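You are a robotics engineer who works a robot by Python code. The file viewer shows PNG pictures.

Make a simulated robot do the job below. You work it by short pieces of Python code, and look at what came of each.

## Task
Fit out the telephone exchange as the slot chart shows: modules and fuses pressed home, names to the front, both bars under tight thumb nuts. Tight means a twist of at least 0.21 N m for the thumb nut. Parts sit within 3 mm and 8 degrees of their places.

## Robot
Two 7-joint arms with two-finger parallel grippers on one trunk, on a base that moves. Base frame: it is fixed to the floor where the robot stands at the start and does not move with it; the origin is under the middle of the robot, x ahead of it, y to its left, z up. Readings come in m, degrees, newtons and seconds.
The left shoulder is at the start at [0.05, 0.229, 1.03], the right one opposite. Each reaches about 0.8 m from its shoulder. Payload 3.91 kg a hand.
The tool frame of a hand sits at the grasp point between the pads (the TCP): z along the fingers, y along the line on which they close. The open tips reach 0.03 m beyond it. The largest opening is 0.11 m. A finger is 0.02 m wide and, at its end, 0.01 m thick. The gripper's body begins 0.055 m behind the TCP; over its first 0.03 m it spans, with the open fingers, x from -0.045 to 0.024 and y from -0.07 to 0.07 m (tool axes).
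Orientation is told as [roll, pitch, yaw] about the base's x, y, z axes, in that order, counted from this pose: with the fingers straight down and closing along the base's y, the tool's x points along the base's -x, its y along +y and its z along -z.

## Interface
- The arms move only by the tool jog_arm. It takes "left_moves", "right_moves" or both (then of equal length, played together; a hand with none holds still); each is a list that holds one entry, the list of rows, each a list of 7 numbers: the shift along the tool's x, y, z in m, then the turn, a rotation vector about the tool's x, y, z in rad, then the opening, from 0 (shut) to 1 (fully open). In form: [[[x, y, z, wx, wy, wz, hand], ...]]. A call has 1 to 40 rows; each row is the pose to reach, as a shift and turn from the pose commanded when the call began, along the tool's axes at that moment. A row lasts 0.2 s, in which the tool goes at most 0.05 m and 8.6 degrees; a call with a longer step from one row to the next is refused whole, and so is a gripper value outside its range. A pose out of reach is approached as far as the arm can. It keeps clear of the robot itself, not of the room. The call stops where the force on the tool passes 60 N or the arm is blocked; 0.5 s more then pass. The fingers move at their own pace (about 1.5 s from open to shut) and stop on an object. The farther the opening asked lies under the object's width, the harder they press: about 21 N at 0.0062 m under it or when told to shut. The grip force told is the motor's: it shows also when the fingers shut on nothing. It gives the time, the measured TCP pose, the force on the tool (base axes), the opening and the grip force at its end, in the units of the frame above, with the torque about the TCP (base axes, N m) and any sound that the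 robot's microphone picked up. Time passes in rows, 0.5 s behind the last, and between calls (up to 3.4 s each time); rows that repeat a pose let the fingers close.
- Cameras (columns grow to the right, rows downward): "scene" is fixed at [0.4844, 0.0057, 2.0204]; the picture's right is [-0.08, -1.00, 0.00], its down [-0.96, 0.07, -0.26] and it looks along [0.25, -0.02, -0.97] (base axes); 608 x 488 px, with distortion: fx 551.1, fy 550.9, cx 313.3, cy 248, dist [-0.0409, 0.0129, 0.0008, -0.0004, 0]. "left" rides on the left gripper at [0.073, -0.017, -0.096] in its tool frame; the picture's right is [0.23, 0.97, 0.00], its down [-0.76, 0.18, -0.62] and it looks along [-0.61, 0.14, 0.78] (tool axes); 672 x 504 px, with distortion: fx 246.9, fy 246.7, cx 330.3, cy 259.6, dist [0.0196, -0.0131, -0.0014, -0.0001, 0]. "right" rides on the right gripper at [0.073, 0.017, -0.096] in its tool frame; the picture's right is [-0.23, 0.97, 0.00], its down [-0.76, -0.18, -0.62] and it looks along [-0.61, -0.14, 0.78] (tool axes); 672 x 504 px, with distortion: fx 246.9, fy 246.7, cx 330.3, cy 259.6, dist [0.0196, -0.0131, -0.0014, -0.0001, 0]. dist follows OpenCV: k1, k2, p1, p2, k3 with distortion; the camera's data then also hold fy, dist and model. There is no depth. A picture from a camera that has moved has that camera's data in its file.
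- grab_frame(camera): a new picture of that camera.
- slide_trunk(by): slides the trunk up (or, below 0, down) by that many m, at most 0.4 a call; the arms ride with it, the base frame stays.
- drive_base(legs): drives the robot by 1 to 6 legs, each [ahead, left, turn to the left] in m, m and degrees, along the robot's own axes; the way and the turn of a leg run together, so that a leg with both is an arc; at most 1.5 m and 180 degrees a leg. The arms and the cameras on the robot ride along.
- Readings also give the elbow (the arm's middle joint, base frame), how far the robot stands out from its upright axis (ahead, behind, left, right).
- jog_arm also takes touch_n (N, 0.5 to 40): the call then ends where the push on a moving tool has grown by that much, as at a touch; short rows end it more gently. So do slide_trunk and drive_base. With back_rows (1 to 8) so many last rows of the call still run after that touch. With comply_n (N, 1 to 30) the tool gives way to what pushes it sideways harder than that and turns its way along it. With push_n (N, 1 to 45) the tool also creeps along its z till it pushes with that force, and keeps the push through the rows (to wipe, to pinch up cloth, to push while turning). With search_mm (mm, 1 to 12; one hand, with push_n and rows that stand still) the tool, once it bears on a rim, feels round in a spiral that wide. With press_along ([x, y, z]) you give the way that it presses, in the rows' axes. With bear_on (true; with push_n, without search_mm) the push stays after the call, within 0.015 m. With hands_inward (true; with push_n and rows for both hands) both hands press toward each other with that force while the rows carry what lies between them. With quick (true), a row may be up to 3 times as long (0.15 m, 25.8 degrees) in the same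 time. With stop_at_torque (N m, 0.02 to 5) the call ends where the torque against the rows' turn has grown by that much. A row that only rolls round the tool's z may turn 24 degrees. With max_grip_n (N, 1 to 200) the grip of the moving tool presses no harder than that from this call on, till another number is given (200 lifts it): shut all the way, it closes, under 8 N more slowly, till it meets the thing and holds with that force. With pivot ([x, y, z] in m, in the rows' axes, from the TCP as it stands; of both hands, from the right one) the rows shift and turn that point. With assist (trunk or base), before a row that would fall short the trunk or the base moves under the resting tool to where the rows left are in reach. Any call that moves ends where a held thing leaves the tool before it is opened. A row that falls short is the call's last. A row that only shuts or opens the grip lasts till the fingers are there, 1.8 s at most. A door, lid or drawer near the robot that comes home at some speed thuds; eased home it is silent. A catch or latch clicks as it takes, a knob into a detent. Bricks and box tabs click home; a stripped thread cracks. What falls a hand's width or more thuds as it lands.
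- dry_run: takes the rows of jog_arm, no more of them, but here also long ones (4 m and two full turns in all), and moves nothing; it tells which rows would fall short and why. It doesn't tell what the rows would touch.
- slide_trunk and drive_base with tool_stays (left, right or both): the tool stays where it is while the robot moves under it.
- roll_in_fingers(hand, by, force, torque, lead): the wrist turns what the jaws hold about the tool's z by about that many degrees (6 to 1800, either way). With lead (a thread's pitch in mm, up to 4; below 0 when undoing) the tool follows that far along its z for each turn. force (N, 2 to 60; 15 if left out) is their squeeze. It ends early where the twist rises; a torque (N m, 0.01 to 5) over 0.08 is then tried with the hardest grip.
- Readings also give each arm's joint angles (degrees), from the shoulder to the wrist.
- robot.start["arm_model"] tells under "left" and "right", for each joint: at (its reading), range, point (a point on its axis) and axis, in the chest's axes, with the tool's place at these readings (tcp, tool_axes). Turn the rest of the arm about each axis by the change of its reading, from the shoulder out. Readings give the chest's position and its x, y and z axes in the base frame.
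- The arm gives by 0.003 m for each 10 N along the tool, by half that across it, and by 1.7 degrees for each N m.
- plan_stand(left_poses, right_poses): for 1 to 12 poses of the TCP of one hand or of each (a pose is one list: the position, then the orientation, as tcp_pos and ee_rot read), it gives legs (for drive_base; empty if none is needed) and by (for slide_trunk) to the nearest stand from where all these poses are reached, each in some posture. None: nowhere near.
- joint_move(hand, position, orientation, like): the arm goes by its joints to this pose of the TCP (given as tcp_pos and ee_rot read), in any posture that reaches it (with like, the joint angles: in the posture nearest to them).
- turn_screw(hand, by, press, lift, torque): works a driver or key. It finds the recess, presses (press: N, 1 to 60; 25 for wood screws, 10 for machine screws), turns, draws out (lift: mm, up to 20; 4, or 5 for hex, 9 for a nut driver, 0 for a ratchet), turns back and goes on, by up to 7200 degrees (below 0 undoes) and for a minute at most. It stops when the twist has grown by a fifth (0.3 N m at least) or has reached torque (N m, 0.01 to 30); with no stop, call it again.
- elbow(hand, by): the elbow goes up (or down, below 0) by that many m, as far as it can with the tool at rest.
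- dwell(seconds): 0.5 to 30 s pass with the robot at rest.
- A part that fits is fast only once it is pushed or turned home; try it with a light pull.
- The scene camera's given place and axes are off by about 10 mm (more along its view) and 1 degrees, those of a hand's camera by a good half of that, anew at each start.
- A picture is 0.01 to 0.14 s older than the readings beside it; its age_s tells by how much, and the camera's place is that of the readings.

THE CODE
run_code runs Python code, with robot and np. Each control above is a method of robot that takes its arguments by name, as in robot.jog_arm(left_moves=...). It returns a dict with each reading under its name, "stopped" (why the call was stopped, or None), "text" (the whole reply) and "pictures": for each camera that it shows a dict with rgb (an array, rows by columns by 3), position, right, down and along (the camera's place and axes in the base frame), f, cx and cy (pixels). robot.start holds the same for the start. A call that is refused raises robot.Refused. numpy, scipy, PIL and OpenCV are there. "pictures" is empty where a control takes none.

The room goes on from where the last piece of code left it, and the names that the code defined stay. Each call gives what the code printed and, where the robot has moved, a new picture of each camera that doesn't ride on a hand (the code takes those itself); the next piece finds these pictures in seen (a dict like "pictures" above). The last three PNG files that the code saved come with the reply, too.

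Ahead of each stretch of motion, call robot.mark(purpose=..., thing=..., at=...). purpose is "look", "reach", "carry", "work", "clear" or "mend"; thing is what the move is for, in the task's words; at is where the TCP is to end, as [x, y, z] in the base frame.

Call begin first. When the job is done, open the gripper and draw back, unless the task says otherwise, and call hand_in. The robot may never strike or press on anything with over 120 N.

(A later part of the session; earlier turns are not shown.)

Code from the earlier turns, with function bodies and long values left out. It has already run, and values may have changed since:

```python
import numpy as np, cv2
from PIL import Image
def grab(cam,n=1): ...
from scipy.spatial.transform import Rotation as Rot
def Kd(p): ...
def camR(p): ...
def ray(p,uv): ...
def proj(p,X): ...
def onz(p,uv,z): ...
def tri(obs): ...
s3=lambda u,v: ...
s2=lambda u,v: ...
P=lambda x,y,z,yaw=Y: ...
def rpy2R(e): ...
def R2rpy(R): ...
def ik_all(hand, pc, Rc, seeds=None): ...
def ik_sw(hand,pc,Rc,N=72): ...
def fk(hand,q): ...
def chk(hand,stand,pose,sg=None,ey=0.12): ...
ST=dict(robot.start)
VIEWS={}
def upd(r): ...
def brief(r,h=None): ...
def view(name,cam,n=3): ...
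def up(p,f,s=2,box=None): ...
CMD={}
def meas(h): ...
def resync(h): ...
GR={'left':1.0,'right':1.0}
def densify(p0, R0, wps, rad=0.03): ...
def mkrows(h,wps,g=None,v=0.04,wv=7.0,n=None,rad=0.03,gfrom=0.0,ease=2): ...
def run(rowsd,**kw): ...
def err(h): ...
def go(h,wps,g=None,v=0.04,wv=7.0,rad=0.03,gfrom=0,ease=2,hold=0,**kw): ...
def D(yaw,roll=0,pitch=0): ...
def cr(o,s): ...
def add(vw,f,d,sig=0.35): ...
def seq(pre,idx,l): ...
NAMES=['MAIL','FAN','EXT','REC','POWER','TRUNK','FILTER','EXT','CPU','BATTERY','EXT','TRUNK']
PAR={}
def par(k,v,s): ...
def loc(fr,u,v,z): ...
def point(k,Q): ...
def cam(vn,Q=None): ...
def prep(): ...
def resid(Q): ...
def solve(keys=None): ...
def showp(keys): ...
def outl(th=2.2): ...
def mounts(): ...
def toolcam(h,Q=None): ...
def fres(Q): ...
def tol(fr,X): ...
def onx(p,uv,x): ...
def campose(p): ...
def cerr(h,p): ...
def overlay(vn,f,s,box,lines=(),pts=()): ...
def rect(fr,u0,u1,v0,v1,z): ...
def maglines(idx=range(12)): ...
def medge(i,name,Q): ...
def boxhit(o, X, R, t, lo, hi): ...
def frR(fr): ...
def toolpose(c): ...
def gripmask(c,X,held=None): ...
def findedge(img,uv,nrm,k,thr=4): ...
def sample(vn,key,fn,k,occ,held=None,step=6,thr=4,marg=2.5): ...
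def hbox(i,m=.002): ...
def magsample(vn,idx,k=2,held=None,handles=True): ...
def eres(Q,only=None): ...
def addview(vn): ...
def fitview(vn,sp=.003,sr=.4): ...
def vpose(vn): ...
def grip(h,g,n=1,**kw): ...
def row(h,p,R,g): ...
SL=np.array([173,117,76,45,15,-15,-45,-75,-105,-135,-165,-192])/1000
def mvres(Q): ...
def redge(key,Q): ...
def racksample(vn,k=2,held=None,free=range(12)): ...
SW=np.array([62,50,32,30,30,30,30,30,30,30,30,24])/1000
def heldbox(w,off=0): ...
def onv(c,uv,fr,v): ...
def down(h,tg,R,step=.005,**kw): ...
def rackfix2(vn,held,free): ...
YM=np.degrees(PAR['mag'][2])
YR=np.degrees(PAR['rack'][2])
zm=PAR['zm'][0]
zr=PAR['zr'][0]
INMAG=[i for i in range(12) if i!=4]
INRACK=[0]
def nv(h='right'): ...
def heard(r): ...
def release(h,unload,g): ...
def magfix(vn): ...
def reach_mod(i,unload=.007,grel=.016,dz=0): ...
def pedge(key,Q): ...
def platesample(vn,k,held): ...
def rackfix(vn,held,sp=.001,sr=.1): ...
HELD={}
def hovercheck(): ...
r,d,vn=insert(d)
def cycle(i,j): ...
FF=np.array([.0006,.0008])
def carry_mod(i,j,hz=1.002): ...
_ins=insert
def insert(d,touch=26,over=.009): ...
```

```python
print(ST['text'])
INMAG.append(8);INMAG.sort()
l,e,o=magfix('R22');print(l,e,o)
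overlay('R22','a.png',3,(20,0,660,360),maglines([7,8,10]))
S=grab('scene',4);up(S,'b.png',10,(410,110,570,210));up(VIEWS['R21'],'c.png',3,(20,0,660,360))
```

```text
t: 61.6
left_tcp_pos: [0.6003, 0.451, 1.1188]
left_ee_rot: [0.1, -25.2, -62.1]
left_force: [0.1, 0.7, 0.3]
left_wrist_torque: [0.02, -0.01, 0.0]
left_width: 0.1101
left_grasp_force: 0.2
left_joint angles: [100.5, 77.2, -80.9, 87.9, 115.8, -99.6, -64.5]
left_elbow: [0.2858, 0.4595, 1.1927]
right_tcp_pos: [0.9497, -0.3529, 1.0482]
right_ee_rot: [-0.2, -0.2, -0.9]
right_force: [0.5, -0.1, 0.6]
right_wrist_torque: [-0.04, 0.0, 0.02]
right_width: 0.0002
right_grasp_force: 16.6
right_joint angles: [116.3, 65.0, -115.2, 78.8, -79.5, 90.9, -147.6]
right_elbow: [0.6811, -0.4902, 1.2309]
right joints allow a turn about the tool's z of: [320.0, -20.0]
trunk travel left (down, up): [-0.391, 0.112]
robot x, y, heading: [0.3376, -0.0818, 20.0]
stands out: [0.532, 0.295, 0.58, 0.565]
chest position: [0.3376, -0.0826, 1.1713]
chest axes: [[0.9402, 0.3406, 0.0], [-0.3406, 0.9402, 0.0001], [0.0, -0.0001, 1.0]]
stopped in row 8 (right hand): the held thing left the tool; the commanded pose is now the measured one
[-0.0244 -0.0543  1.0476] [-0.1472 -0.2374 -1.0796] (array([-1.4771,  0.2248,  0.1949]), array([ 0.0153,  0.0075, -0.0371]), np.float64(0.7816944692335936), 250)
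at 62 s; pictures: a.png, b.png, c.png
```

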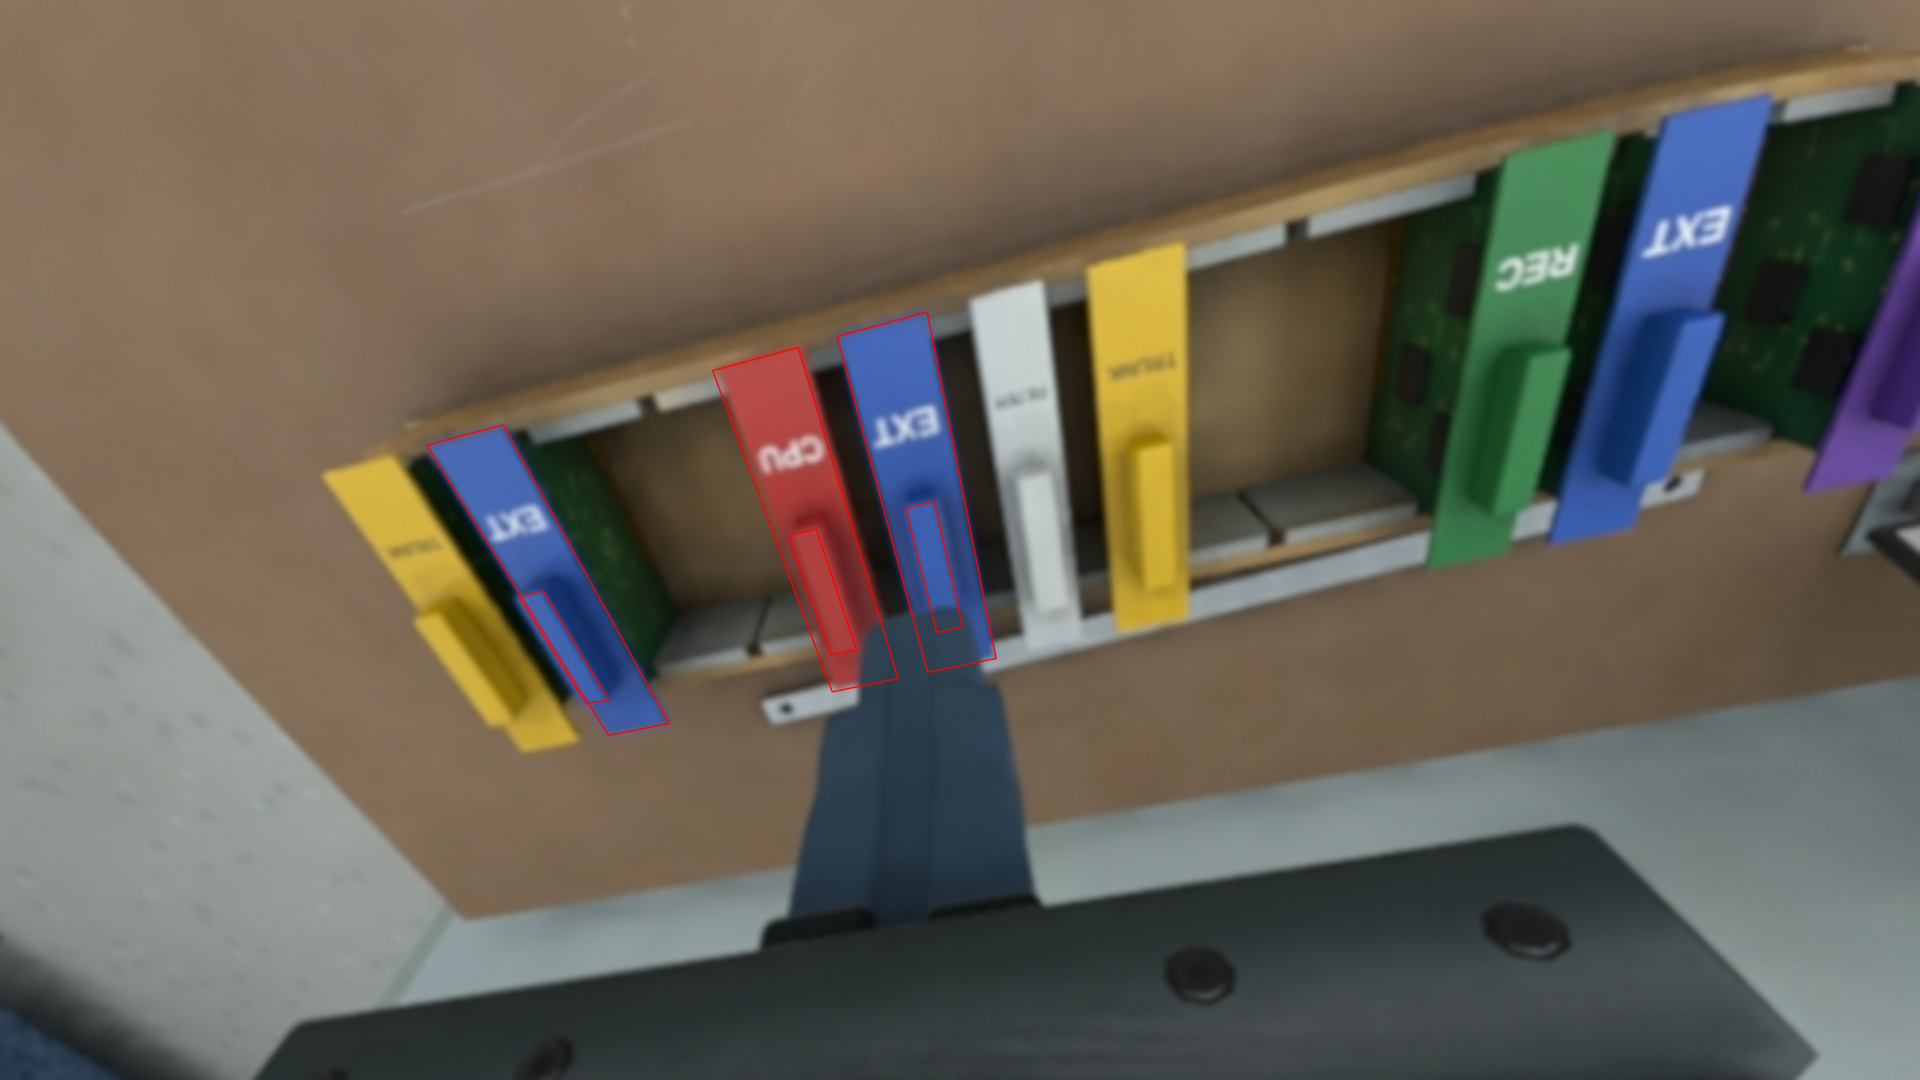

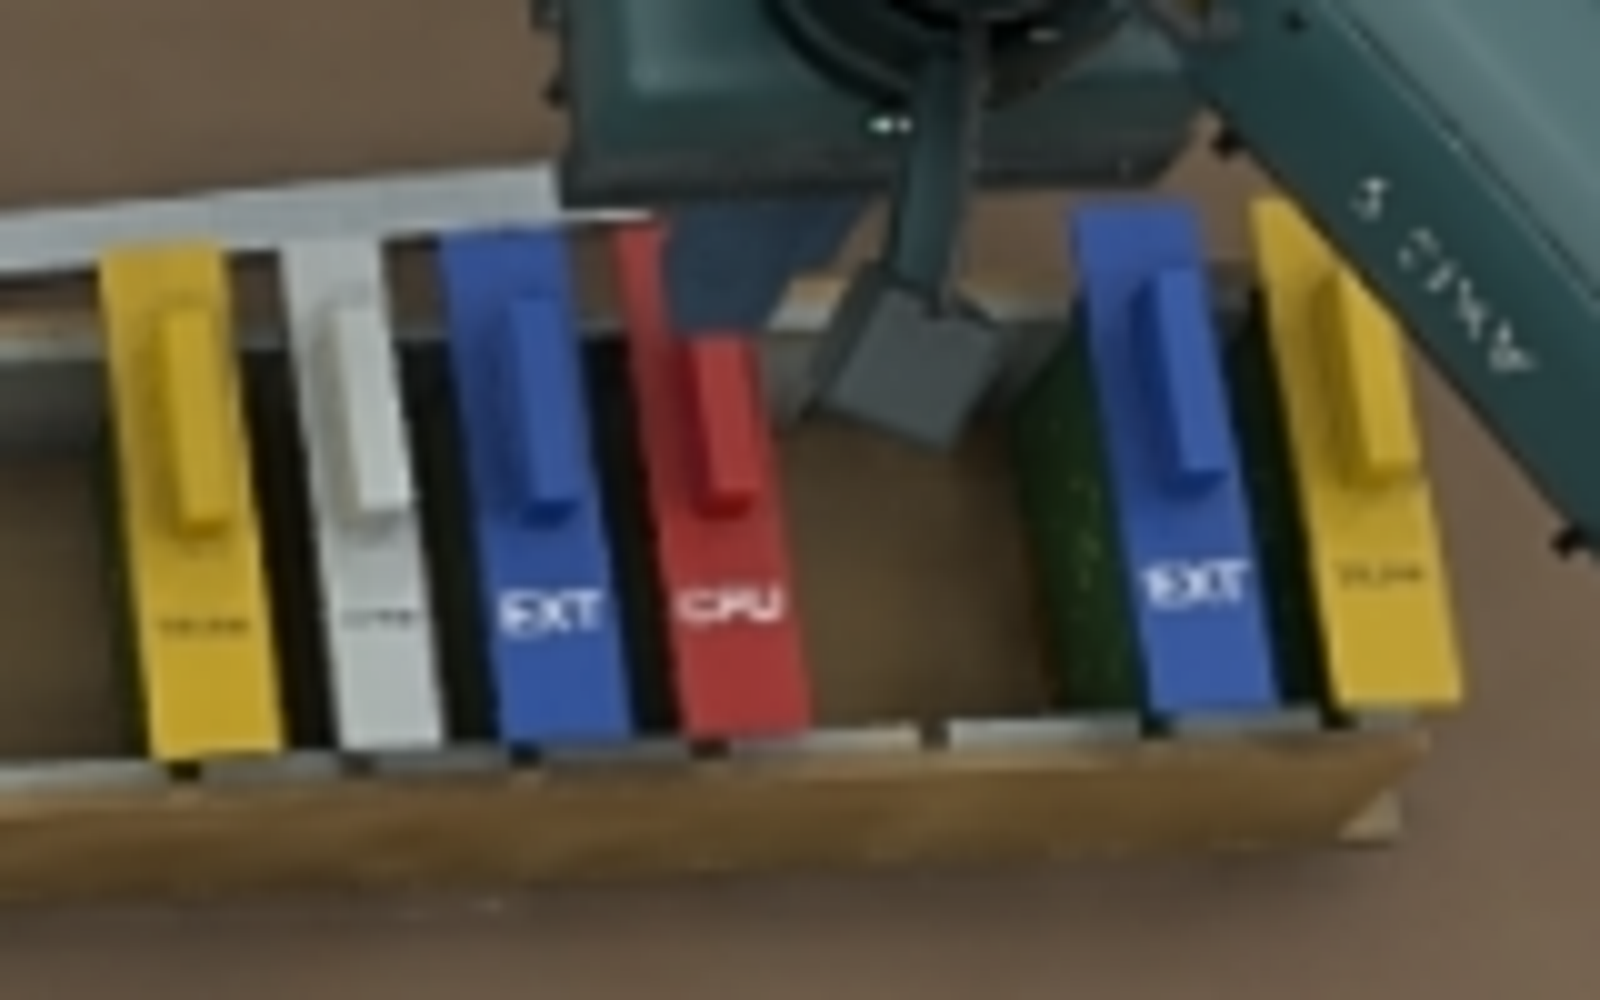

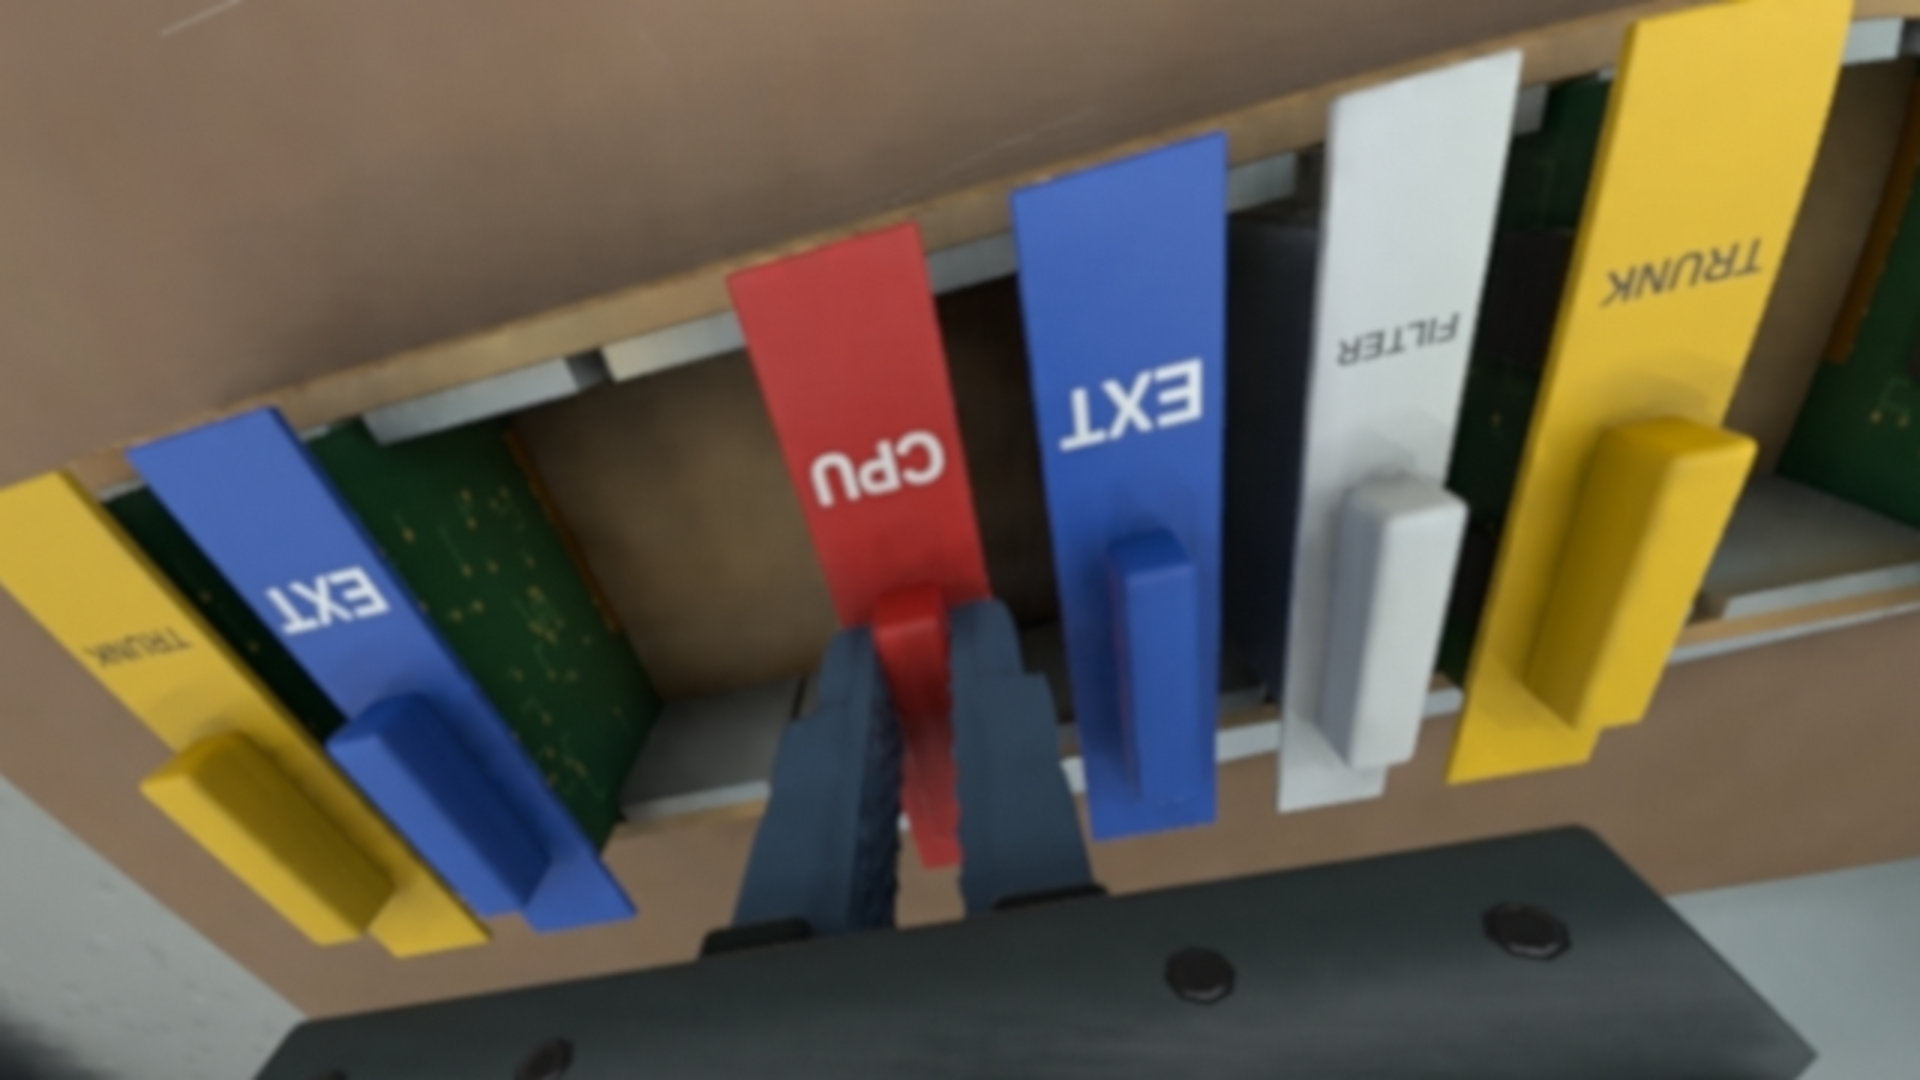

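```python
h='right';i=8
t,R=vpose('R22');tm,Rm=meas(h);CMD[h]=((t+tm)/2,R);GR[h]=0.
tg=loc(PAR['mag'],.002,PAR['mv'][i],zm+.0325)
robot.mark(purpose='mend',thing='CPU module',at=tg.tolist())
rows=mkrows(h,[(np.r_[tg[:2],.985],D(YM)),(tg,D(YM))],g=.021/.11,v=.035,rad=.04,ease=4)
r=run({h:rows});brief(r,h)
vn=nv();l,e,o=magfix(vn);l=l-[0,PAR['mv'][i],zm];print(vn,l*1000,e,o[2:])
assert abs(l[1])<.002 and .029<l[2]<.036
r=grip(h,0.)
vn=nv();l,e,o=magfix(vn);t,R=vpose(vn)
Xb=loc(PAR['mag'],PAR['mu'][i],PAR['mv'][i],zm-.083);b=R.T@(Xb-t);Xt=R.T@(loc(PAR['mag'],PAR['mu'][i],PAR['mv'][i],zm)-t)
print(vn,'held: top',Xt*1000,'bottom',b*1000,e,o[2:]);b[1]=0;Xt[1]=0;HELD.update(b=b,t=Xt,i=i,j=3);VG=vn
r=down(h,CMD[h][0]+[0,0,.06],D(YM),touch_n=10)
vn=nv();up(VIEWS[vn],'a.png',3,(20,0,660,360))
```

```text
t=63.7 stop=None
 right: p=[0.9763, -0.4015, 0.9063] e=[-0.1, -0.1, -1.0] F=[-0.1, 0.0, 0.4] T=[-0.01, -0.02, 0.01] w=0.0209 g=0.1 q=[98.6, 63.0, -119.4, 66.0, -77.2, 71.9, -159.0]
R23 [ 3.2328  0.7163 32.5643] [-0.083  -0.0088 -1.1484] (np.float64(1.040101630664306), 143)
t=64.3 stop=None
 right: p=[0.9763, -0.4016, 0.9063] e=[-0.1, -0.1, -1.0] F=[-0.1, -0.4, 0.8] T=[-0.01, 0.0, -0.02] w=0.0117 g=21.5 q=[98.6, 63.0, -119.4, 65.9, -77.2, 71.9, -159.1]
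R24 held: top [ 3.0854 -0.4537 32.6462] bottom [  3.145   -0.4023 115.6461] [-0.0355 -0.0412 -1.1523] (np.float64(1.0112244642755193), 155)
t=67.1 stop=None
 right: p=[0.978, -0.4011, 0.9659] e=[-0.1, -0.1, -1.0] F=[0.3, 0.8, -1.3] T=[0.02, -0.01, 0.0] w=0.0116 g=20.7 q=[105.3, 64.4, -117.0, 67.7, -79.0, 80.4, -158.3]
 meas-cmd [2.08 1.35 0.65] [-0.1  -0.1   0.01]
at 67 s; pictures: scene, a.png
```

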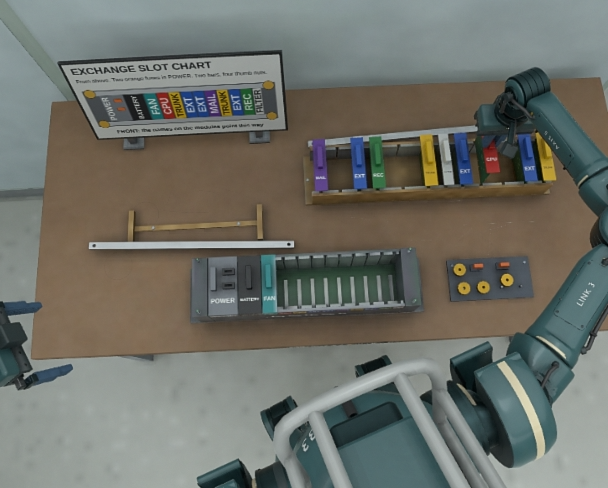

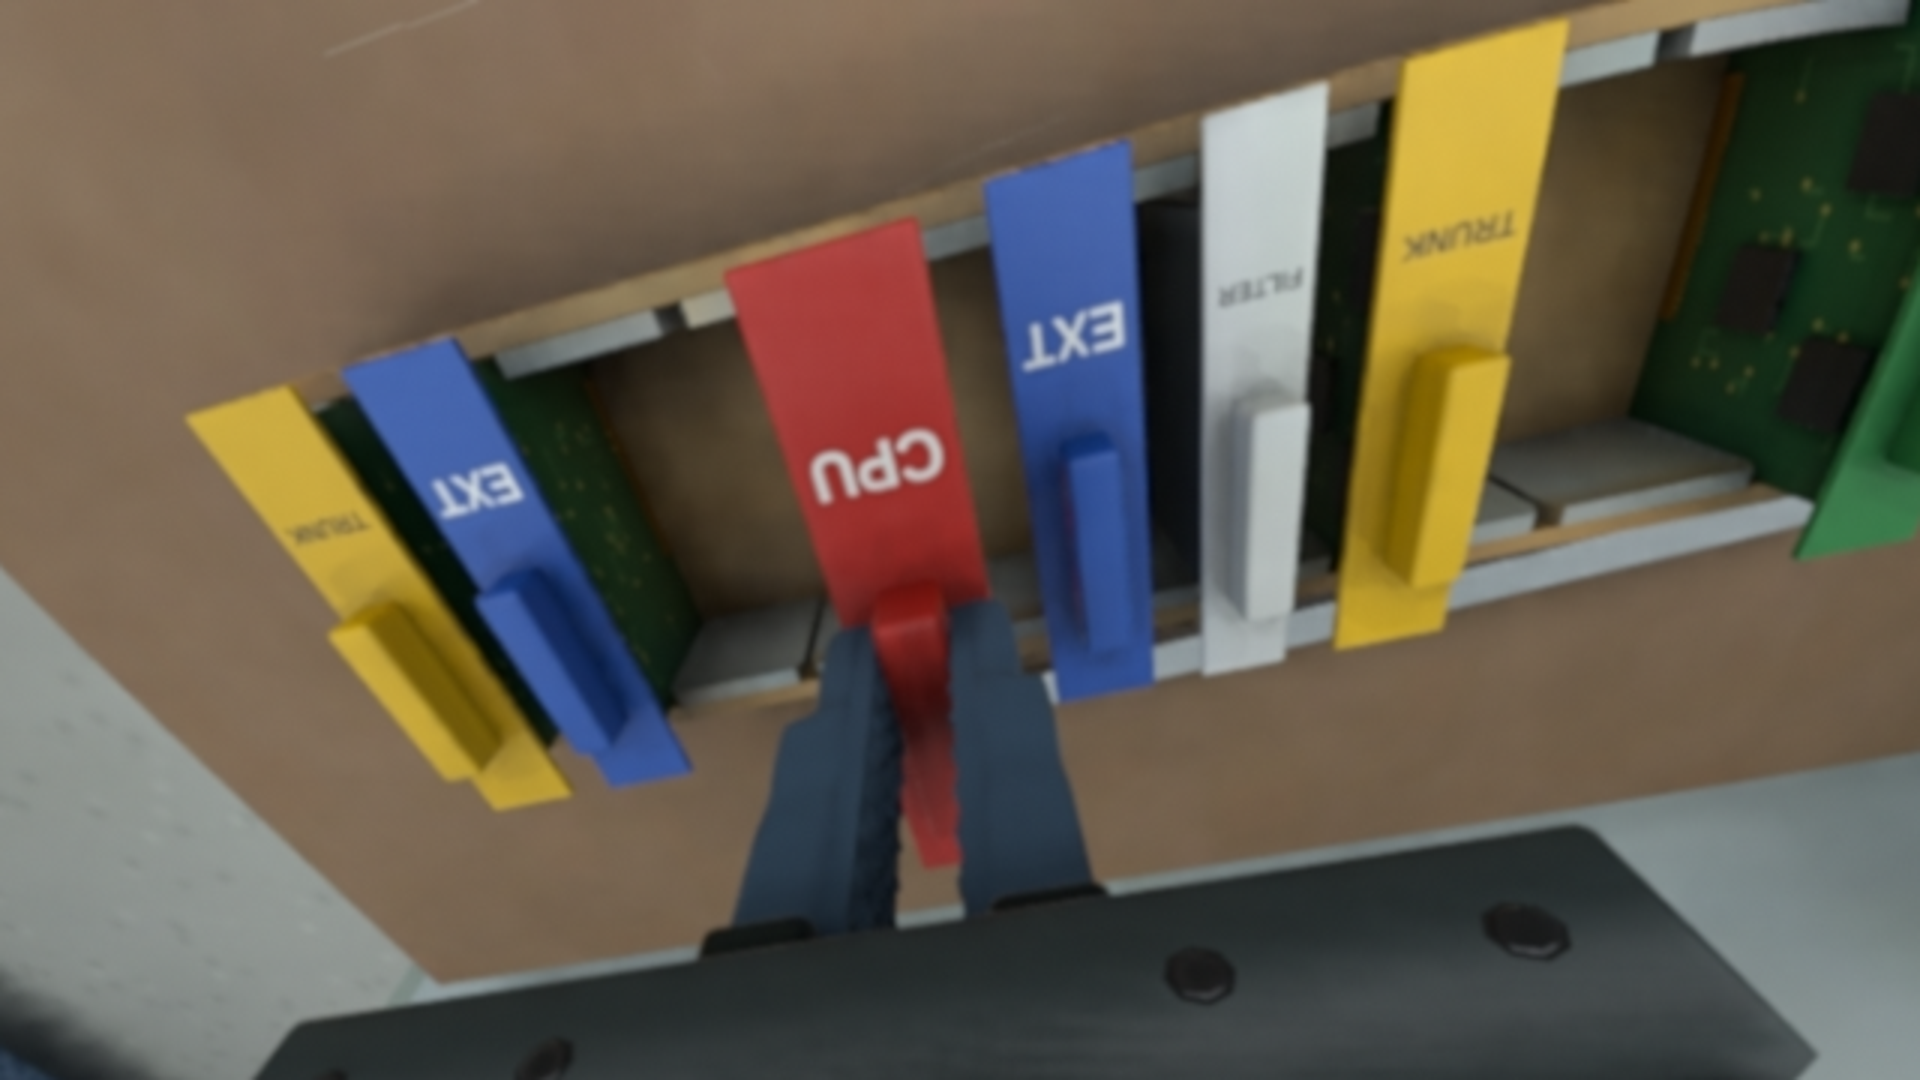

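```python
def mkrows2(h,wps,vz,g=None,v=0.04,wv=7.0,rad=0.03,gfrom=0.0,acc=0.012):
    # like mkrows, with a speed limit vz(point, u) along the path and a limit on the change of speed per row
    p0,R0=CMD[h];pts,rs,us=densify(p0,R0,wps,rad)
    dl=np.linalg.norm(np.diff(pts,axis=0),axis=1);da=np.degrees((rs[:-1].inv()*rs[1:]).magnitude())
    ds=np.maximum(dl,da/wv*v)+1e-9;vl=np.array([min(v,vz(p,u)) for p,u in zip(pts,us)]);vl[0]=vl[-1]=1e-4
    for k in range(1,len(vl)): vl[k]=min(vl[k],np.sqrt(vl[k-1]**2+2*acc*ds[k-1]))
    for k in range(len(vl)-2,-1,-1): vl[k]=min(vl[k],np.sqrt(vl[k+1]**2+2*acc*ds[k]))
    T=np.r_[0,np.cumsum(2*ds/(vl[:-1]+vl[1:]))];n=int(np.ceil(T[-1]));g=GR[h] if g is None else g;rows=[]
    for ti in np.arange(1,n+1)/n*T[-1]:
        j=min(np.searchsorted(T,ti-1e-9),len(T)-1)
        rows.append([*(R0.T@(pts[j]-p0)),*Rot.from_matrix(R0.T@rs[j].as_matrix()).as_rotvec(),g if us[j]>=gfrom else GR[h]])
    return [[float(x) for x in r] for r in rows]
def to_slot(hz=1.002):
    h='right';i,j,b=HELD['i'],HELD['j'],HELD['b']
    Rt=D(YR);over=loc(PAR['rack'],FF[0],SL[j]+FF[1],0)-Rt@b;over[2]=hz
    robot.mark(purpose='carry',thing=NAMES[i]+' module',at=[float(over[0]),float(over[1]),.912])
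    p0=CMD[h][0]
    rows=mkrows2(h,[(np.r_[p0[:2],1.048],D(YM)),(np.r_[over[:2],1.048],Rt),(over,Rt)],lambda p,u:.009 if(u<1 and p[2]<.958) else 1,rad=[.06,.032],acc=.01)
    tx=robot.dry_run(right_moves=[rows])['text'];assert tx.startswith('every row'),tx
    r=run({h:rows});brief(r,h);heard(r);assert not r['stopped']
    INMAG.remove(i)
    return hovercheck()
def carry_mod(i,j):
    h='right';r=run({h:[[0,0,0,0,0,0,0.]]});print('grip',r['right_width'],r['right_grasp_force'],r['right_force'])
    assert .009<r['right_width']<.013
    vn=nv();l,e,o=magfix(vn);t,R=vpose(vn)
    Xb=loc(PAR['mag'],PAR['mu'][i],PAR['mv'][i],zm-.083);b=R.T@(Xb-t);Xt=R.T@(loc(PAR['mag'],PAR['mu'][i],PAR['mv'][i],zm)-t)
    print(vn,'held: top',Xt*1000,'bottom',b*1000,e,o[2:]);b[1]=0;Xt[1]=0;HELD.update(b=b,t=Xt,i=i,j=j,vg=vn)
    return to_slot()
def inhand(v0,v1):
    # shift of the held plate in the picture between grasp and now (px)
    a=cv2.cvtColor(VIEWS[v0]['rgb'],cv2.COLOR_RGB2GRAY).astype(np.float32);b=cv2.cvtColor(VIEWS[v1]['rgb'],cv2.COLOR_RGB2GRAY).astype(np.float32)
    T=a[140:205,298:326];m=cv2.matchTemplate(b[132:213,290:334],T,cv2.TM_CCOEFF_NORMED);y,x=np.unravel_index(m.argmax(),m.shape)
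    return x-8,y-8,round(float(m.max()),2)
HELD['vg']=VG
d,vn=to_slot();print('in hand',inhand(HELD['vg'],vn))
assert abs(d[0])<.0035 and abs(d[1])<.0035 and d[2]>.002 and max(map(abs,inhand(HELD['vg'],vn)[:2]))<=1
r,d,vn=insert(d);up(VIEWS[vn],'a.png',3,(20,0,660,360))
```

```text
t=71.3 stop=None
 right: p=[0.7229, 0.0568, 1.001] e=[-0.1, -0.1, -1.1] F=[0.4, 0.8, -1.3] T=[0.02, 0.0, 0.01] w=0.0116 g=21.0 q=[109.7, 13.4, -108.5, 99.0, -72.7, 74.3, -79.0]
R26 card bottom off [ 2.2089 -0.9366  8.6119] by reading [2.9247 0.0412 8.7513] [-0.1678  0.0783 -1.135 ] (np.float64(0.4948124778468696), 66) true-cmd [ 1.7425 -1.4357 -1.1495]
in hand (np.int64(0), np.int64(0), 0.99)
t=75.6 stop=None
 right: p=[0.7203, 0.0572, 0.9117] e=[-0.1, -0.3, -1.1] F=[0.9, -5.3, 19.6] T=[-0.12, 0.06, 0.01] w=0.0116 g=20.8 q=[101.3, 10.4, -115.5, 97.5, -81.4, 65.9, -76.3]
 meas-cmd [ 0.72 -0.22  8.76] [-0.11 -0.3  -0.08]
  heard snap
R27 plate off seat [0.7858 0.485  0.1894] by reading z -0.24359390410577664 (np.float64(1.0117342597849963), 42)
at 76 s; pictures: scene, a.png
```

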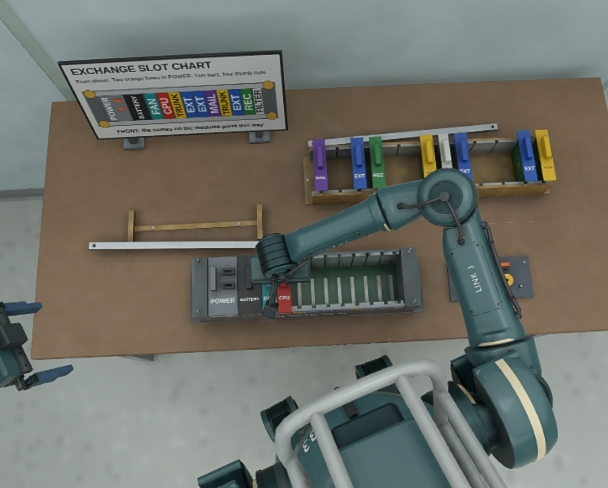

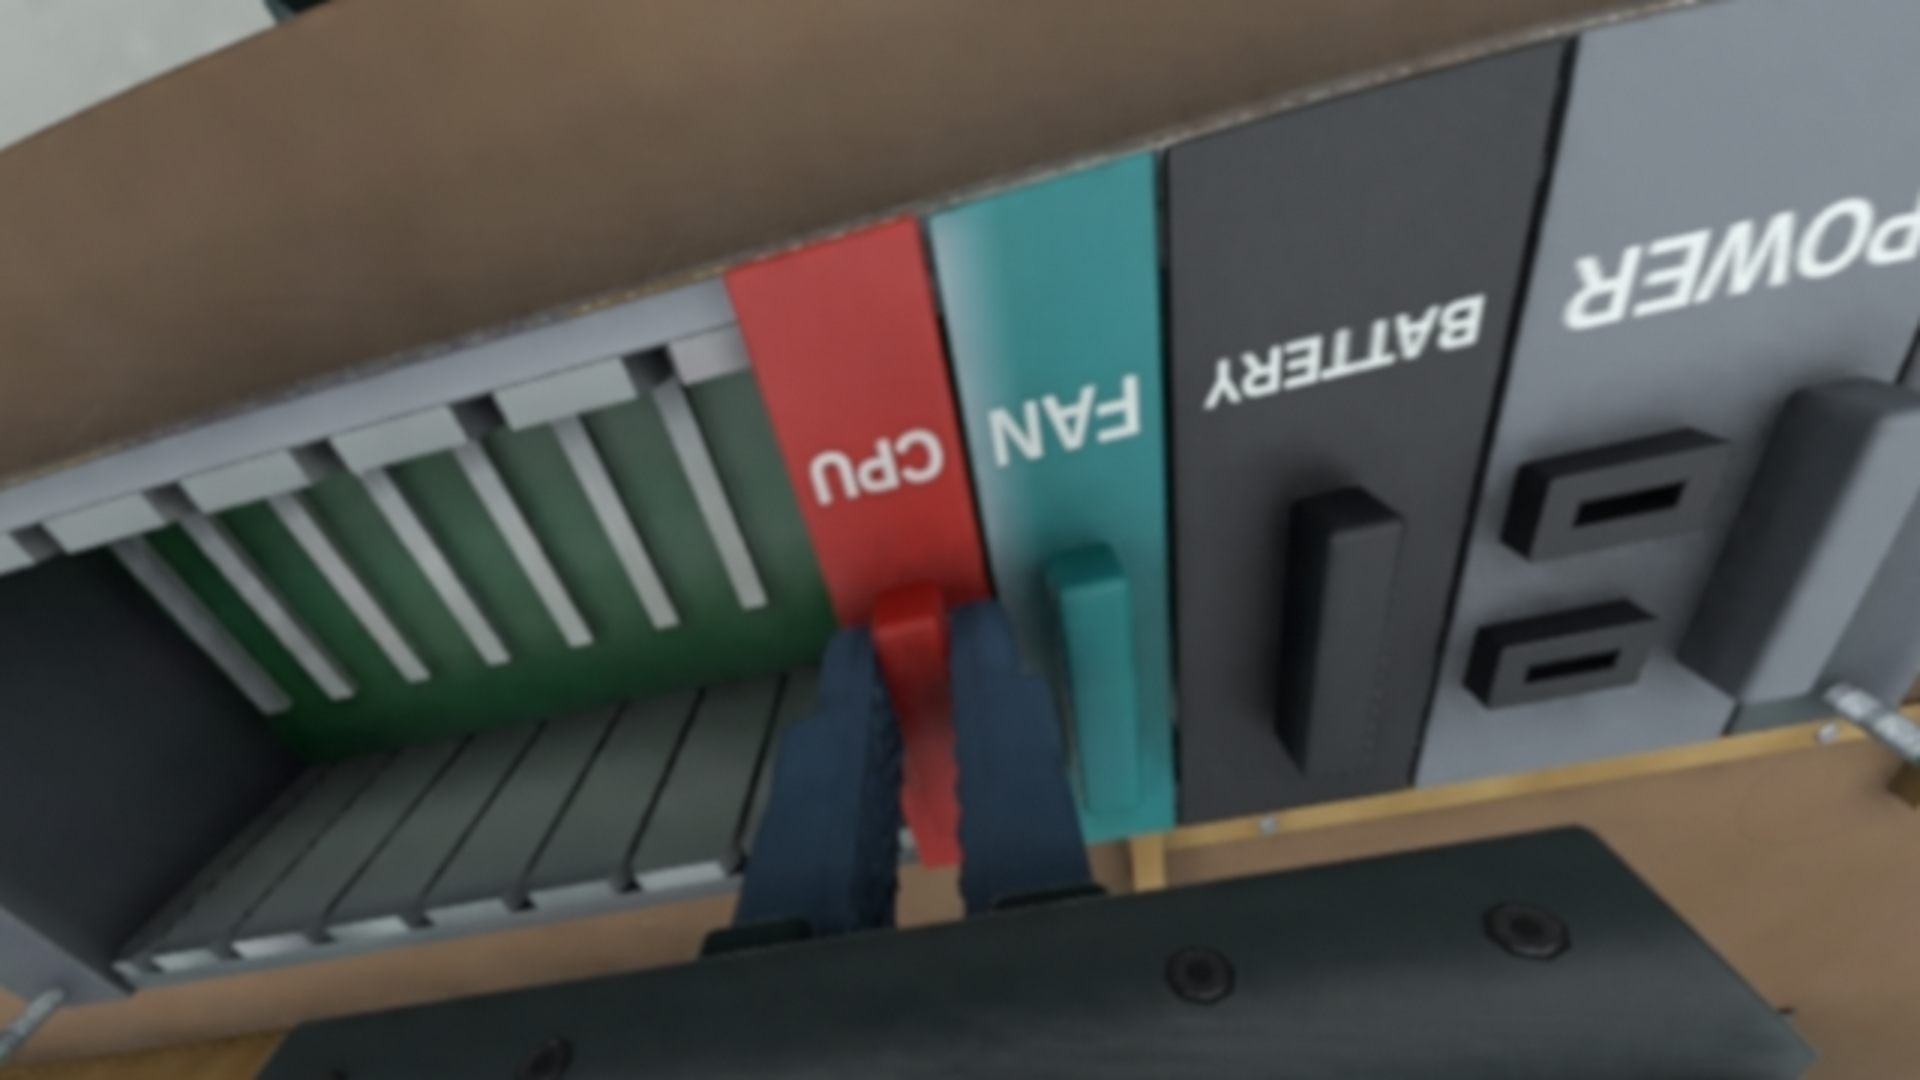

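```python
INRACK.append(3)
p,R=CMD['right'];CMD['right']=(p+[.0018,.0005,0],Rot.from_euler('x',-.13,degrees=True).as_matrix()@R);FF=np.array([.0003,.0008])
def cycle(i,j):
    print('=====',NAMES[i],'-> slot',j+1)
    r,l,vn=reach_mod(i)
    assert not r['stopped'] and abs(l[0]-.001)<.004 and abs(l[1])<.002 and .029<l[2]<.036,'grasp pose'
    d,vn=carry_mod(i,j);ih=inhand(HELD['vg'],vn);print('in hand',ih)
    assert abs(d[0])<.003 and abs(d[1])<.003 and d[2]>.002 and max(map(abs,ih[:2]))<=1,'hover'
    r,d,vn=insert(d)
    up(VIEWS[vn],'a.png',3,(20,0,660,360))
    assert 'snap' in str(r.get('heard')) and abs(d[2])<.0015,'seat'
    INRACK.append(j)
cycle(5,4);cycle(2,5)
```

```text
===== TRUNK -> slot 5
t=80.3 stop=None
 right: p=[0.9773, -0.2835, 0.9059] e=[0.0, 0.1, -1.1] F=[-0.3, -0.6, 0.0] T=[-0.02, -0.01, 0.04] w=0.0214 g=0.1 q=[98.7, 51.9, -119.6, 70.7, -76.7, 70.7, -143.9]
R28 at handle [ 1.0935 -1.5183 31.5578] [ 0.0142  0.214  -1.0589] fit (np.float64(0.934390372410868), 120) true-cmd [-0.9331 -1.5021 -1.4422]
grip 0.0111 21.1 [0.5, 0.9, 0.7]
R29 held: top [ 1.1269  0.8282 31.7827] bottom [  0.889    0.6533 114.7822] [ 0.1207  0.1642 -1.0571] (np.float64(1.0266014192709678), 117)
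t=86.3 stop=None
 right: p=[0.7179, 0.0277, 0.9999] e=[0.0, 0.1, -1.1] F=[0.3, 0.2, -1.2] T=[0.02, 0.03, 0.0] w=0.0111 g=21.0 q=[113.0, 17.4, -112.2, 105.3, -71.6, 70.7, -78.6]
R30 card bottom off [0.4425 0.7924 8.0165] by reading [0.2971 1.0561 8.5221] [-0.1079  0.2712 -1.1925] (np.float64(0.6817472486401411), 72) true-cmd [ 0.6899  0.1921 -2.6095]
in hand (np.int64(0), np.int64(0), 0.98)
t=90.8 stop=None
 right: p=[0.7172, 0.0275, 0.9117] e=[0.1, 0.0, -1.1] F=[0.0, -4.7, 19.5] T=[-0.14, 0.1, 0.01] w=0.0111 g=20.7 q=[104.8, 14.3, -119.5, 104.0, -81.0, 62.0, -75.3]
 meas-cmd [-0.5   0.05  9.62] [ 0.1  -0.   -0.08]
  heard snap
R31 plate off seat [-0.2356 -0.143  -0.9754] by reading z 0.6198383260196394 (np.float64(1.085475886112067), 63)
===== EXT -> slot 6
t=95.0 stop=None
 right: p=[0.9794, -0.1247, 0.905] e=[0.2, -0.2, -1.1] F=[0.1, -0.7, 2.6] T=[-0.02, 0.01, -0.02] w=0.0215 g=0.1 q=[95.2, 30.2, -117.6, 61.1, -73.2, 70.5, -132.1]
R32 at handle [ 0.2383 -0.0777 31.833 ] [ 0.2787 -0.0407 -1.1113] fit (np.float64(0.6626836410324245), 96) true-cmd [-1.7628 -0.0466 -1.167 ]
grip 0.0114 21.3 [0.0, -0.8, 2.5]
R33 held: top [ 0.3642 -0.1564 31.8495] bottom [  0.4115  -0.4029 114.8491] [ 0.1701 -0.0326 -1.1234] (np.float64(0.7129004265570512), 96)
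t=100.1 stop=None
 right: p=[0.7149, -0.0036, 1.0021] e=[0.3, -0.1, -0.9] F=[-0.2, 0.3, -1.7] T=[-0.01, -0.02, 0.02] w=0.0114 g=20.7 q=[115.3, 22.7, -113.8, 111.7, -72.4, 69.7, -78.1]
R34 card bottom off [-0.191   0.0137  9.4099] by reading [-1.2688  0.307  10.6545] [ 0.0956  0.0426 -1.1976] (np.float64(0.7771277630941462), 75) true-cmd [-0.4235 -0.9721 -1.1441]
in hand (np.int64(0), np.int64(0), 1.0)
t=104.4 stop=None
 right: p=[0.7163, -0.0013, 0.9111] e=[0.3, -0.2, -1.2] F=[1.9, -3.0, 24.5] T=[-0.16, 0.09, -0.01] w=0.0114 g=20.7 q=[106.4, 18.8, -121.9, 109.9, -83.4, 60.3, -74.0]
 meas-cmd [-0.39  1.24  8.95] [ 0.3  -0.21 -0.18]
  heard snap
R35 plate off seat [-0.3174 -0.0439 -0.9668] by reading z -0.04688674708264173 (np.float64(1.3657577863013712), 67)
at 104 s; pictures: scene, a.png
```

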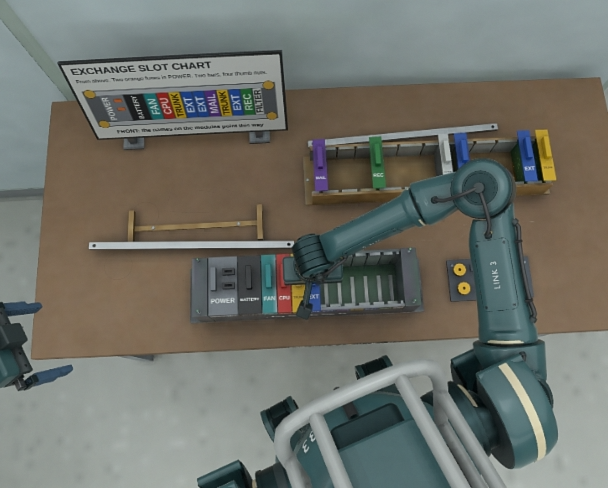

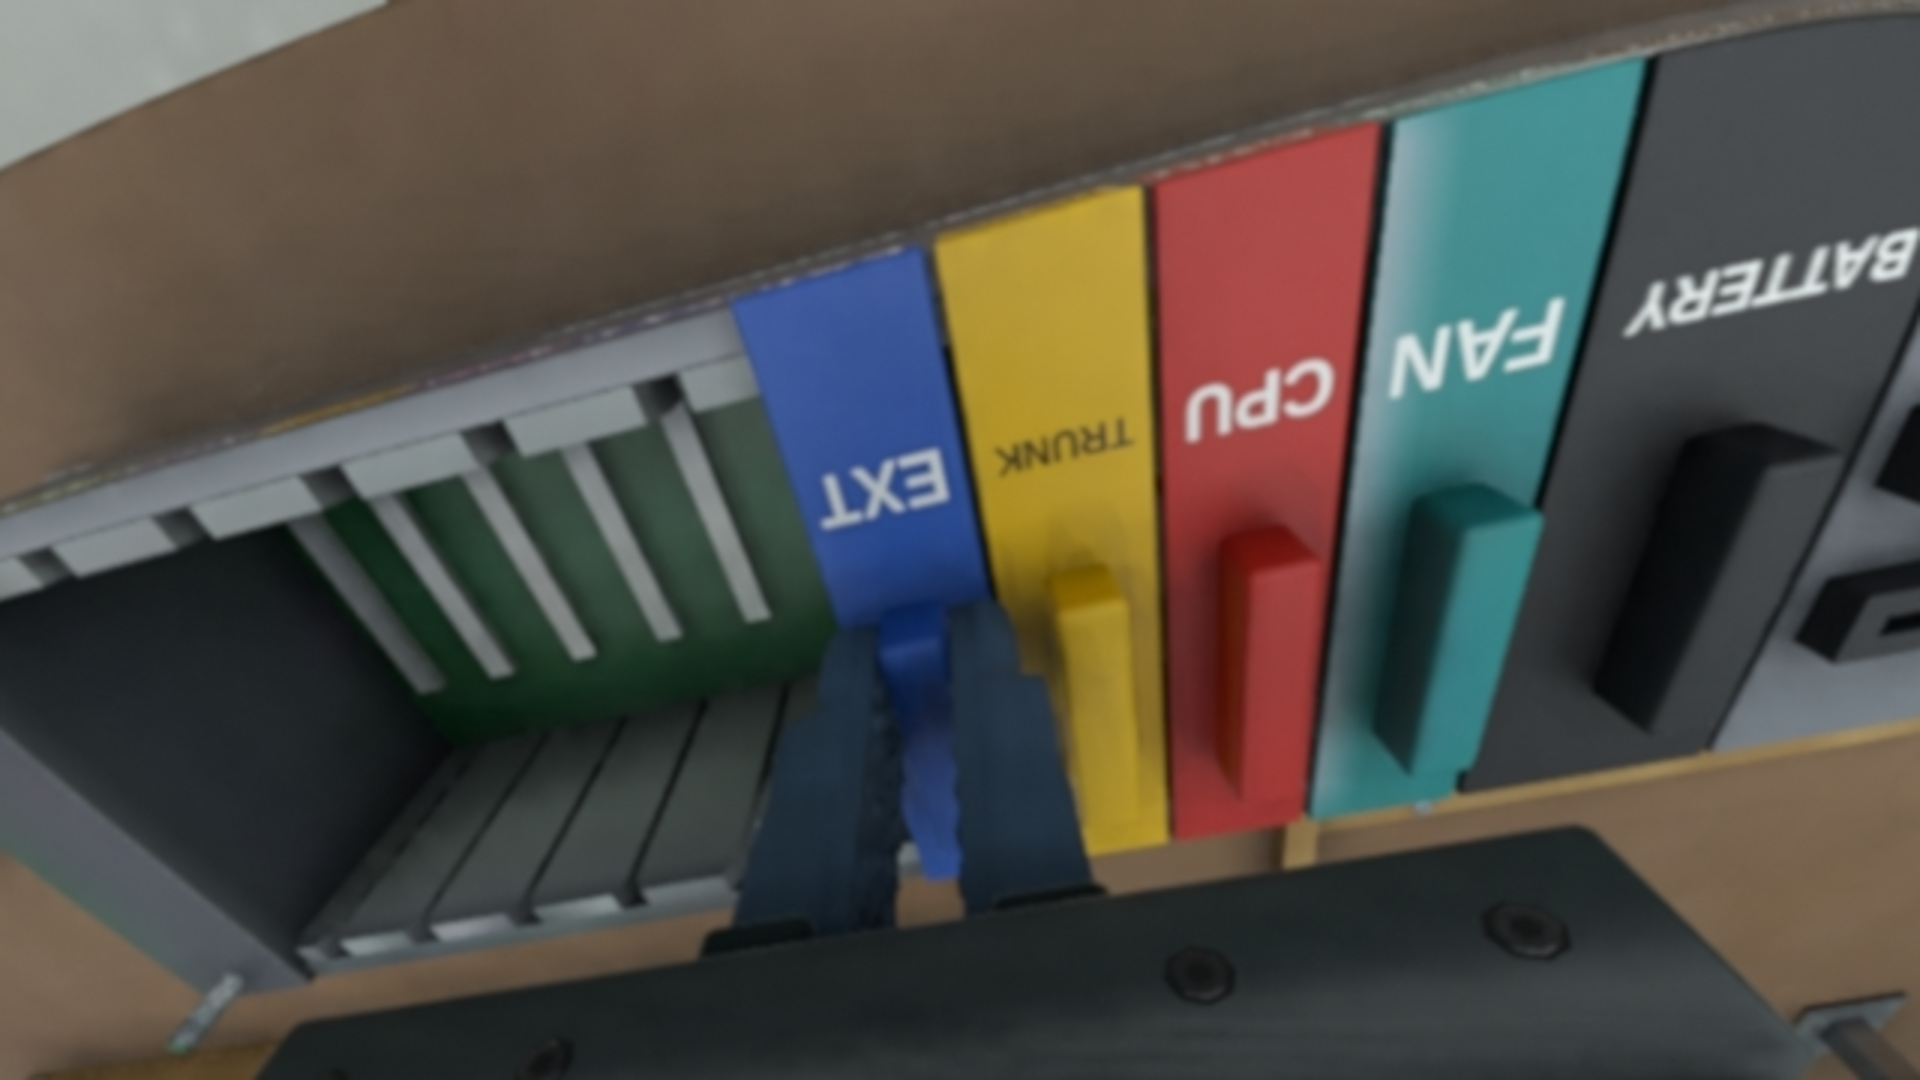

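```python
p,R=CMD['right'];CMD['right']=(p+[-.0004,0,-.0008],Rot.from_euler('x',.08,degrees=True).as_matrix()@R);FF=np.array([.0003,.0003])
def insert(d,touch=28,over=.008):
    dd=np.sign(d)*np.maximum(0,np.abs(d)-np.array([.0007,.0013,1]))
    return _ins(dd,gain=.8,touch=touch,over=over)
cycle(7,6);cycle(0,7)
```

```text
===== EXT -> slot 7
t=109.2 stop=None
 right: p=[0.9778, -0.3613, 0.9066] e=[0.0, 0.1, -1.0] F=[-0.5, -0.9, 0.1] T=[-0.05, 0.03, 0.0] w=0.0213 g=0.0 q=[99.7, 59.4, -121.4, 68.4, -76.2, 70.8, -153.7]
R36 at handle [ 2.3606 -1.0479 33.6099] [ 0.3849  0.2097 -1.0721] fit (np.float64(0.9142379077954718), 88) true-cmd [ 0.342  -1.0541  0.6099]
grip 0.0114 20.9 [0.2, -0.1, -0.3]
R37 held: top [ 2.2824 -0.0945 33.5305] bottom [  1.9655  -0.4826 116.529 ] [ 0.2679  0.2188 -1.0707] (np.float64(0.9231514252015742), 84)
t=114.6 stop=None
 right: p=[0.7189, -0.0354, 1.0026] e=[0.1, 0.2, -1.0] F=[0.2, 0.0, -0.8] T=[0.03, 0.03, 0.02] w=0.0113 g=20.9 q=[112.5, 30.0, -111.0, 116.3, -76.0, 73.4, -78.4]
R38 card bottom off [ 0.9054 -2.1193  7.4989] by reading [ 1.1361 -1.8151  9.4814] [ 0.0307  0.1663 -1.1284] (np.float64(0.8586955213180889), 74) true-cmd [ 0.8992 -2.5026 -1.381 ]
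in hand (np.int64(0), np.int64(-3), 0.98)
Traceback (most recent call last):
  File "code42", line 6, in <module>
    cycle(7,6);cycle(0,7)
    ~~~~~^^^^^
  File "code41", line 9, in cycle
    assert abs(d[0])<.003 and abs(d[1])<.003 and d[2]>.002 and max(map(abs,ih[:2]))<=1,'hover'
           ^^^^^^^^^^^^^^^^^^^^^^^^^^^^^^^^^^^^^^^^^^^^^^^^^^^^^^^^^^^^^^^^^^^^^^^^^^^
AssertionError: hover
at 115 s; pictures: scene
```

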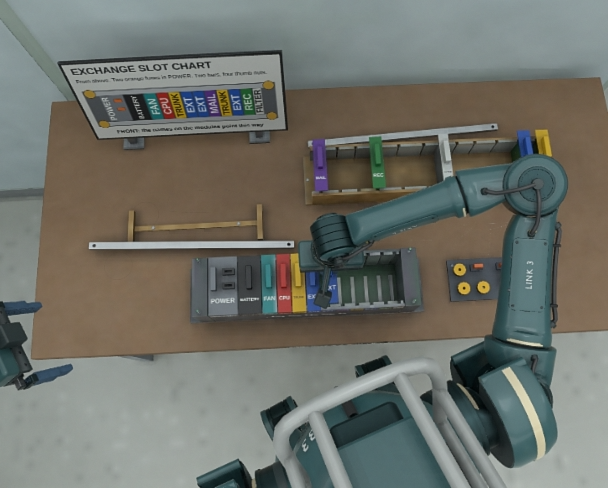

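```python
a=VIEWS['R37']['rgb'][50:320,240:400];b=VIEWS['R38']['rgb'][50:320,240:400]
Image.fromarray(np.hstack([a,b])).resize((1920,1620),Image.BICUBIC).save('a.png')
view('L5','left');up(VIEWS['L5'],'b.png',10,(200,170,340,310))
```

```text
at 115 s; pictures: a.png, b.png
```

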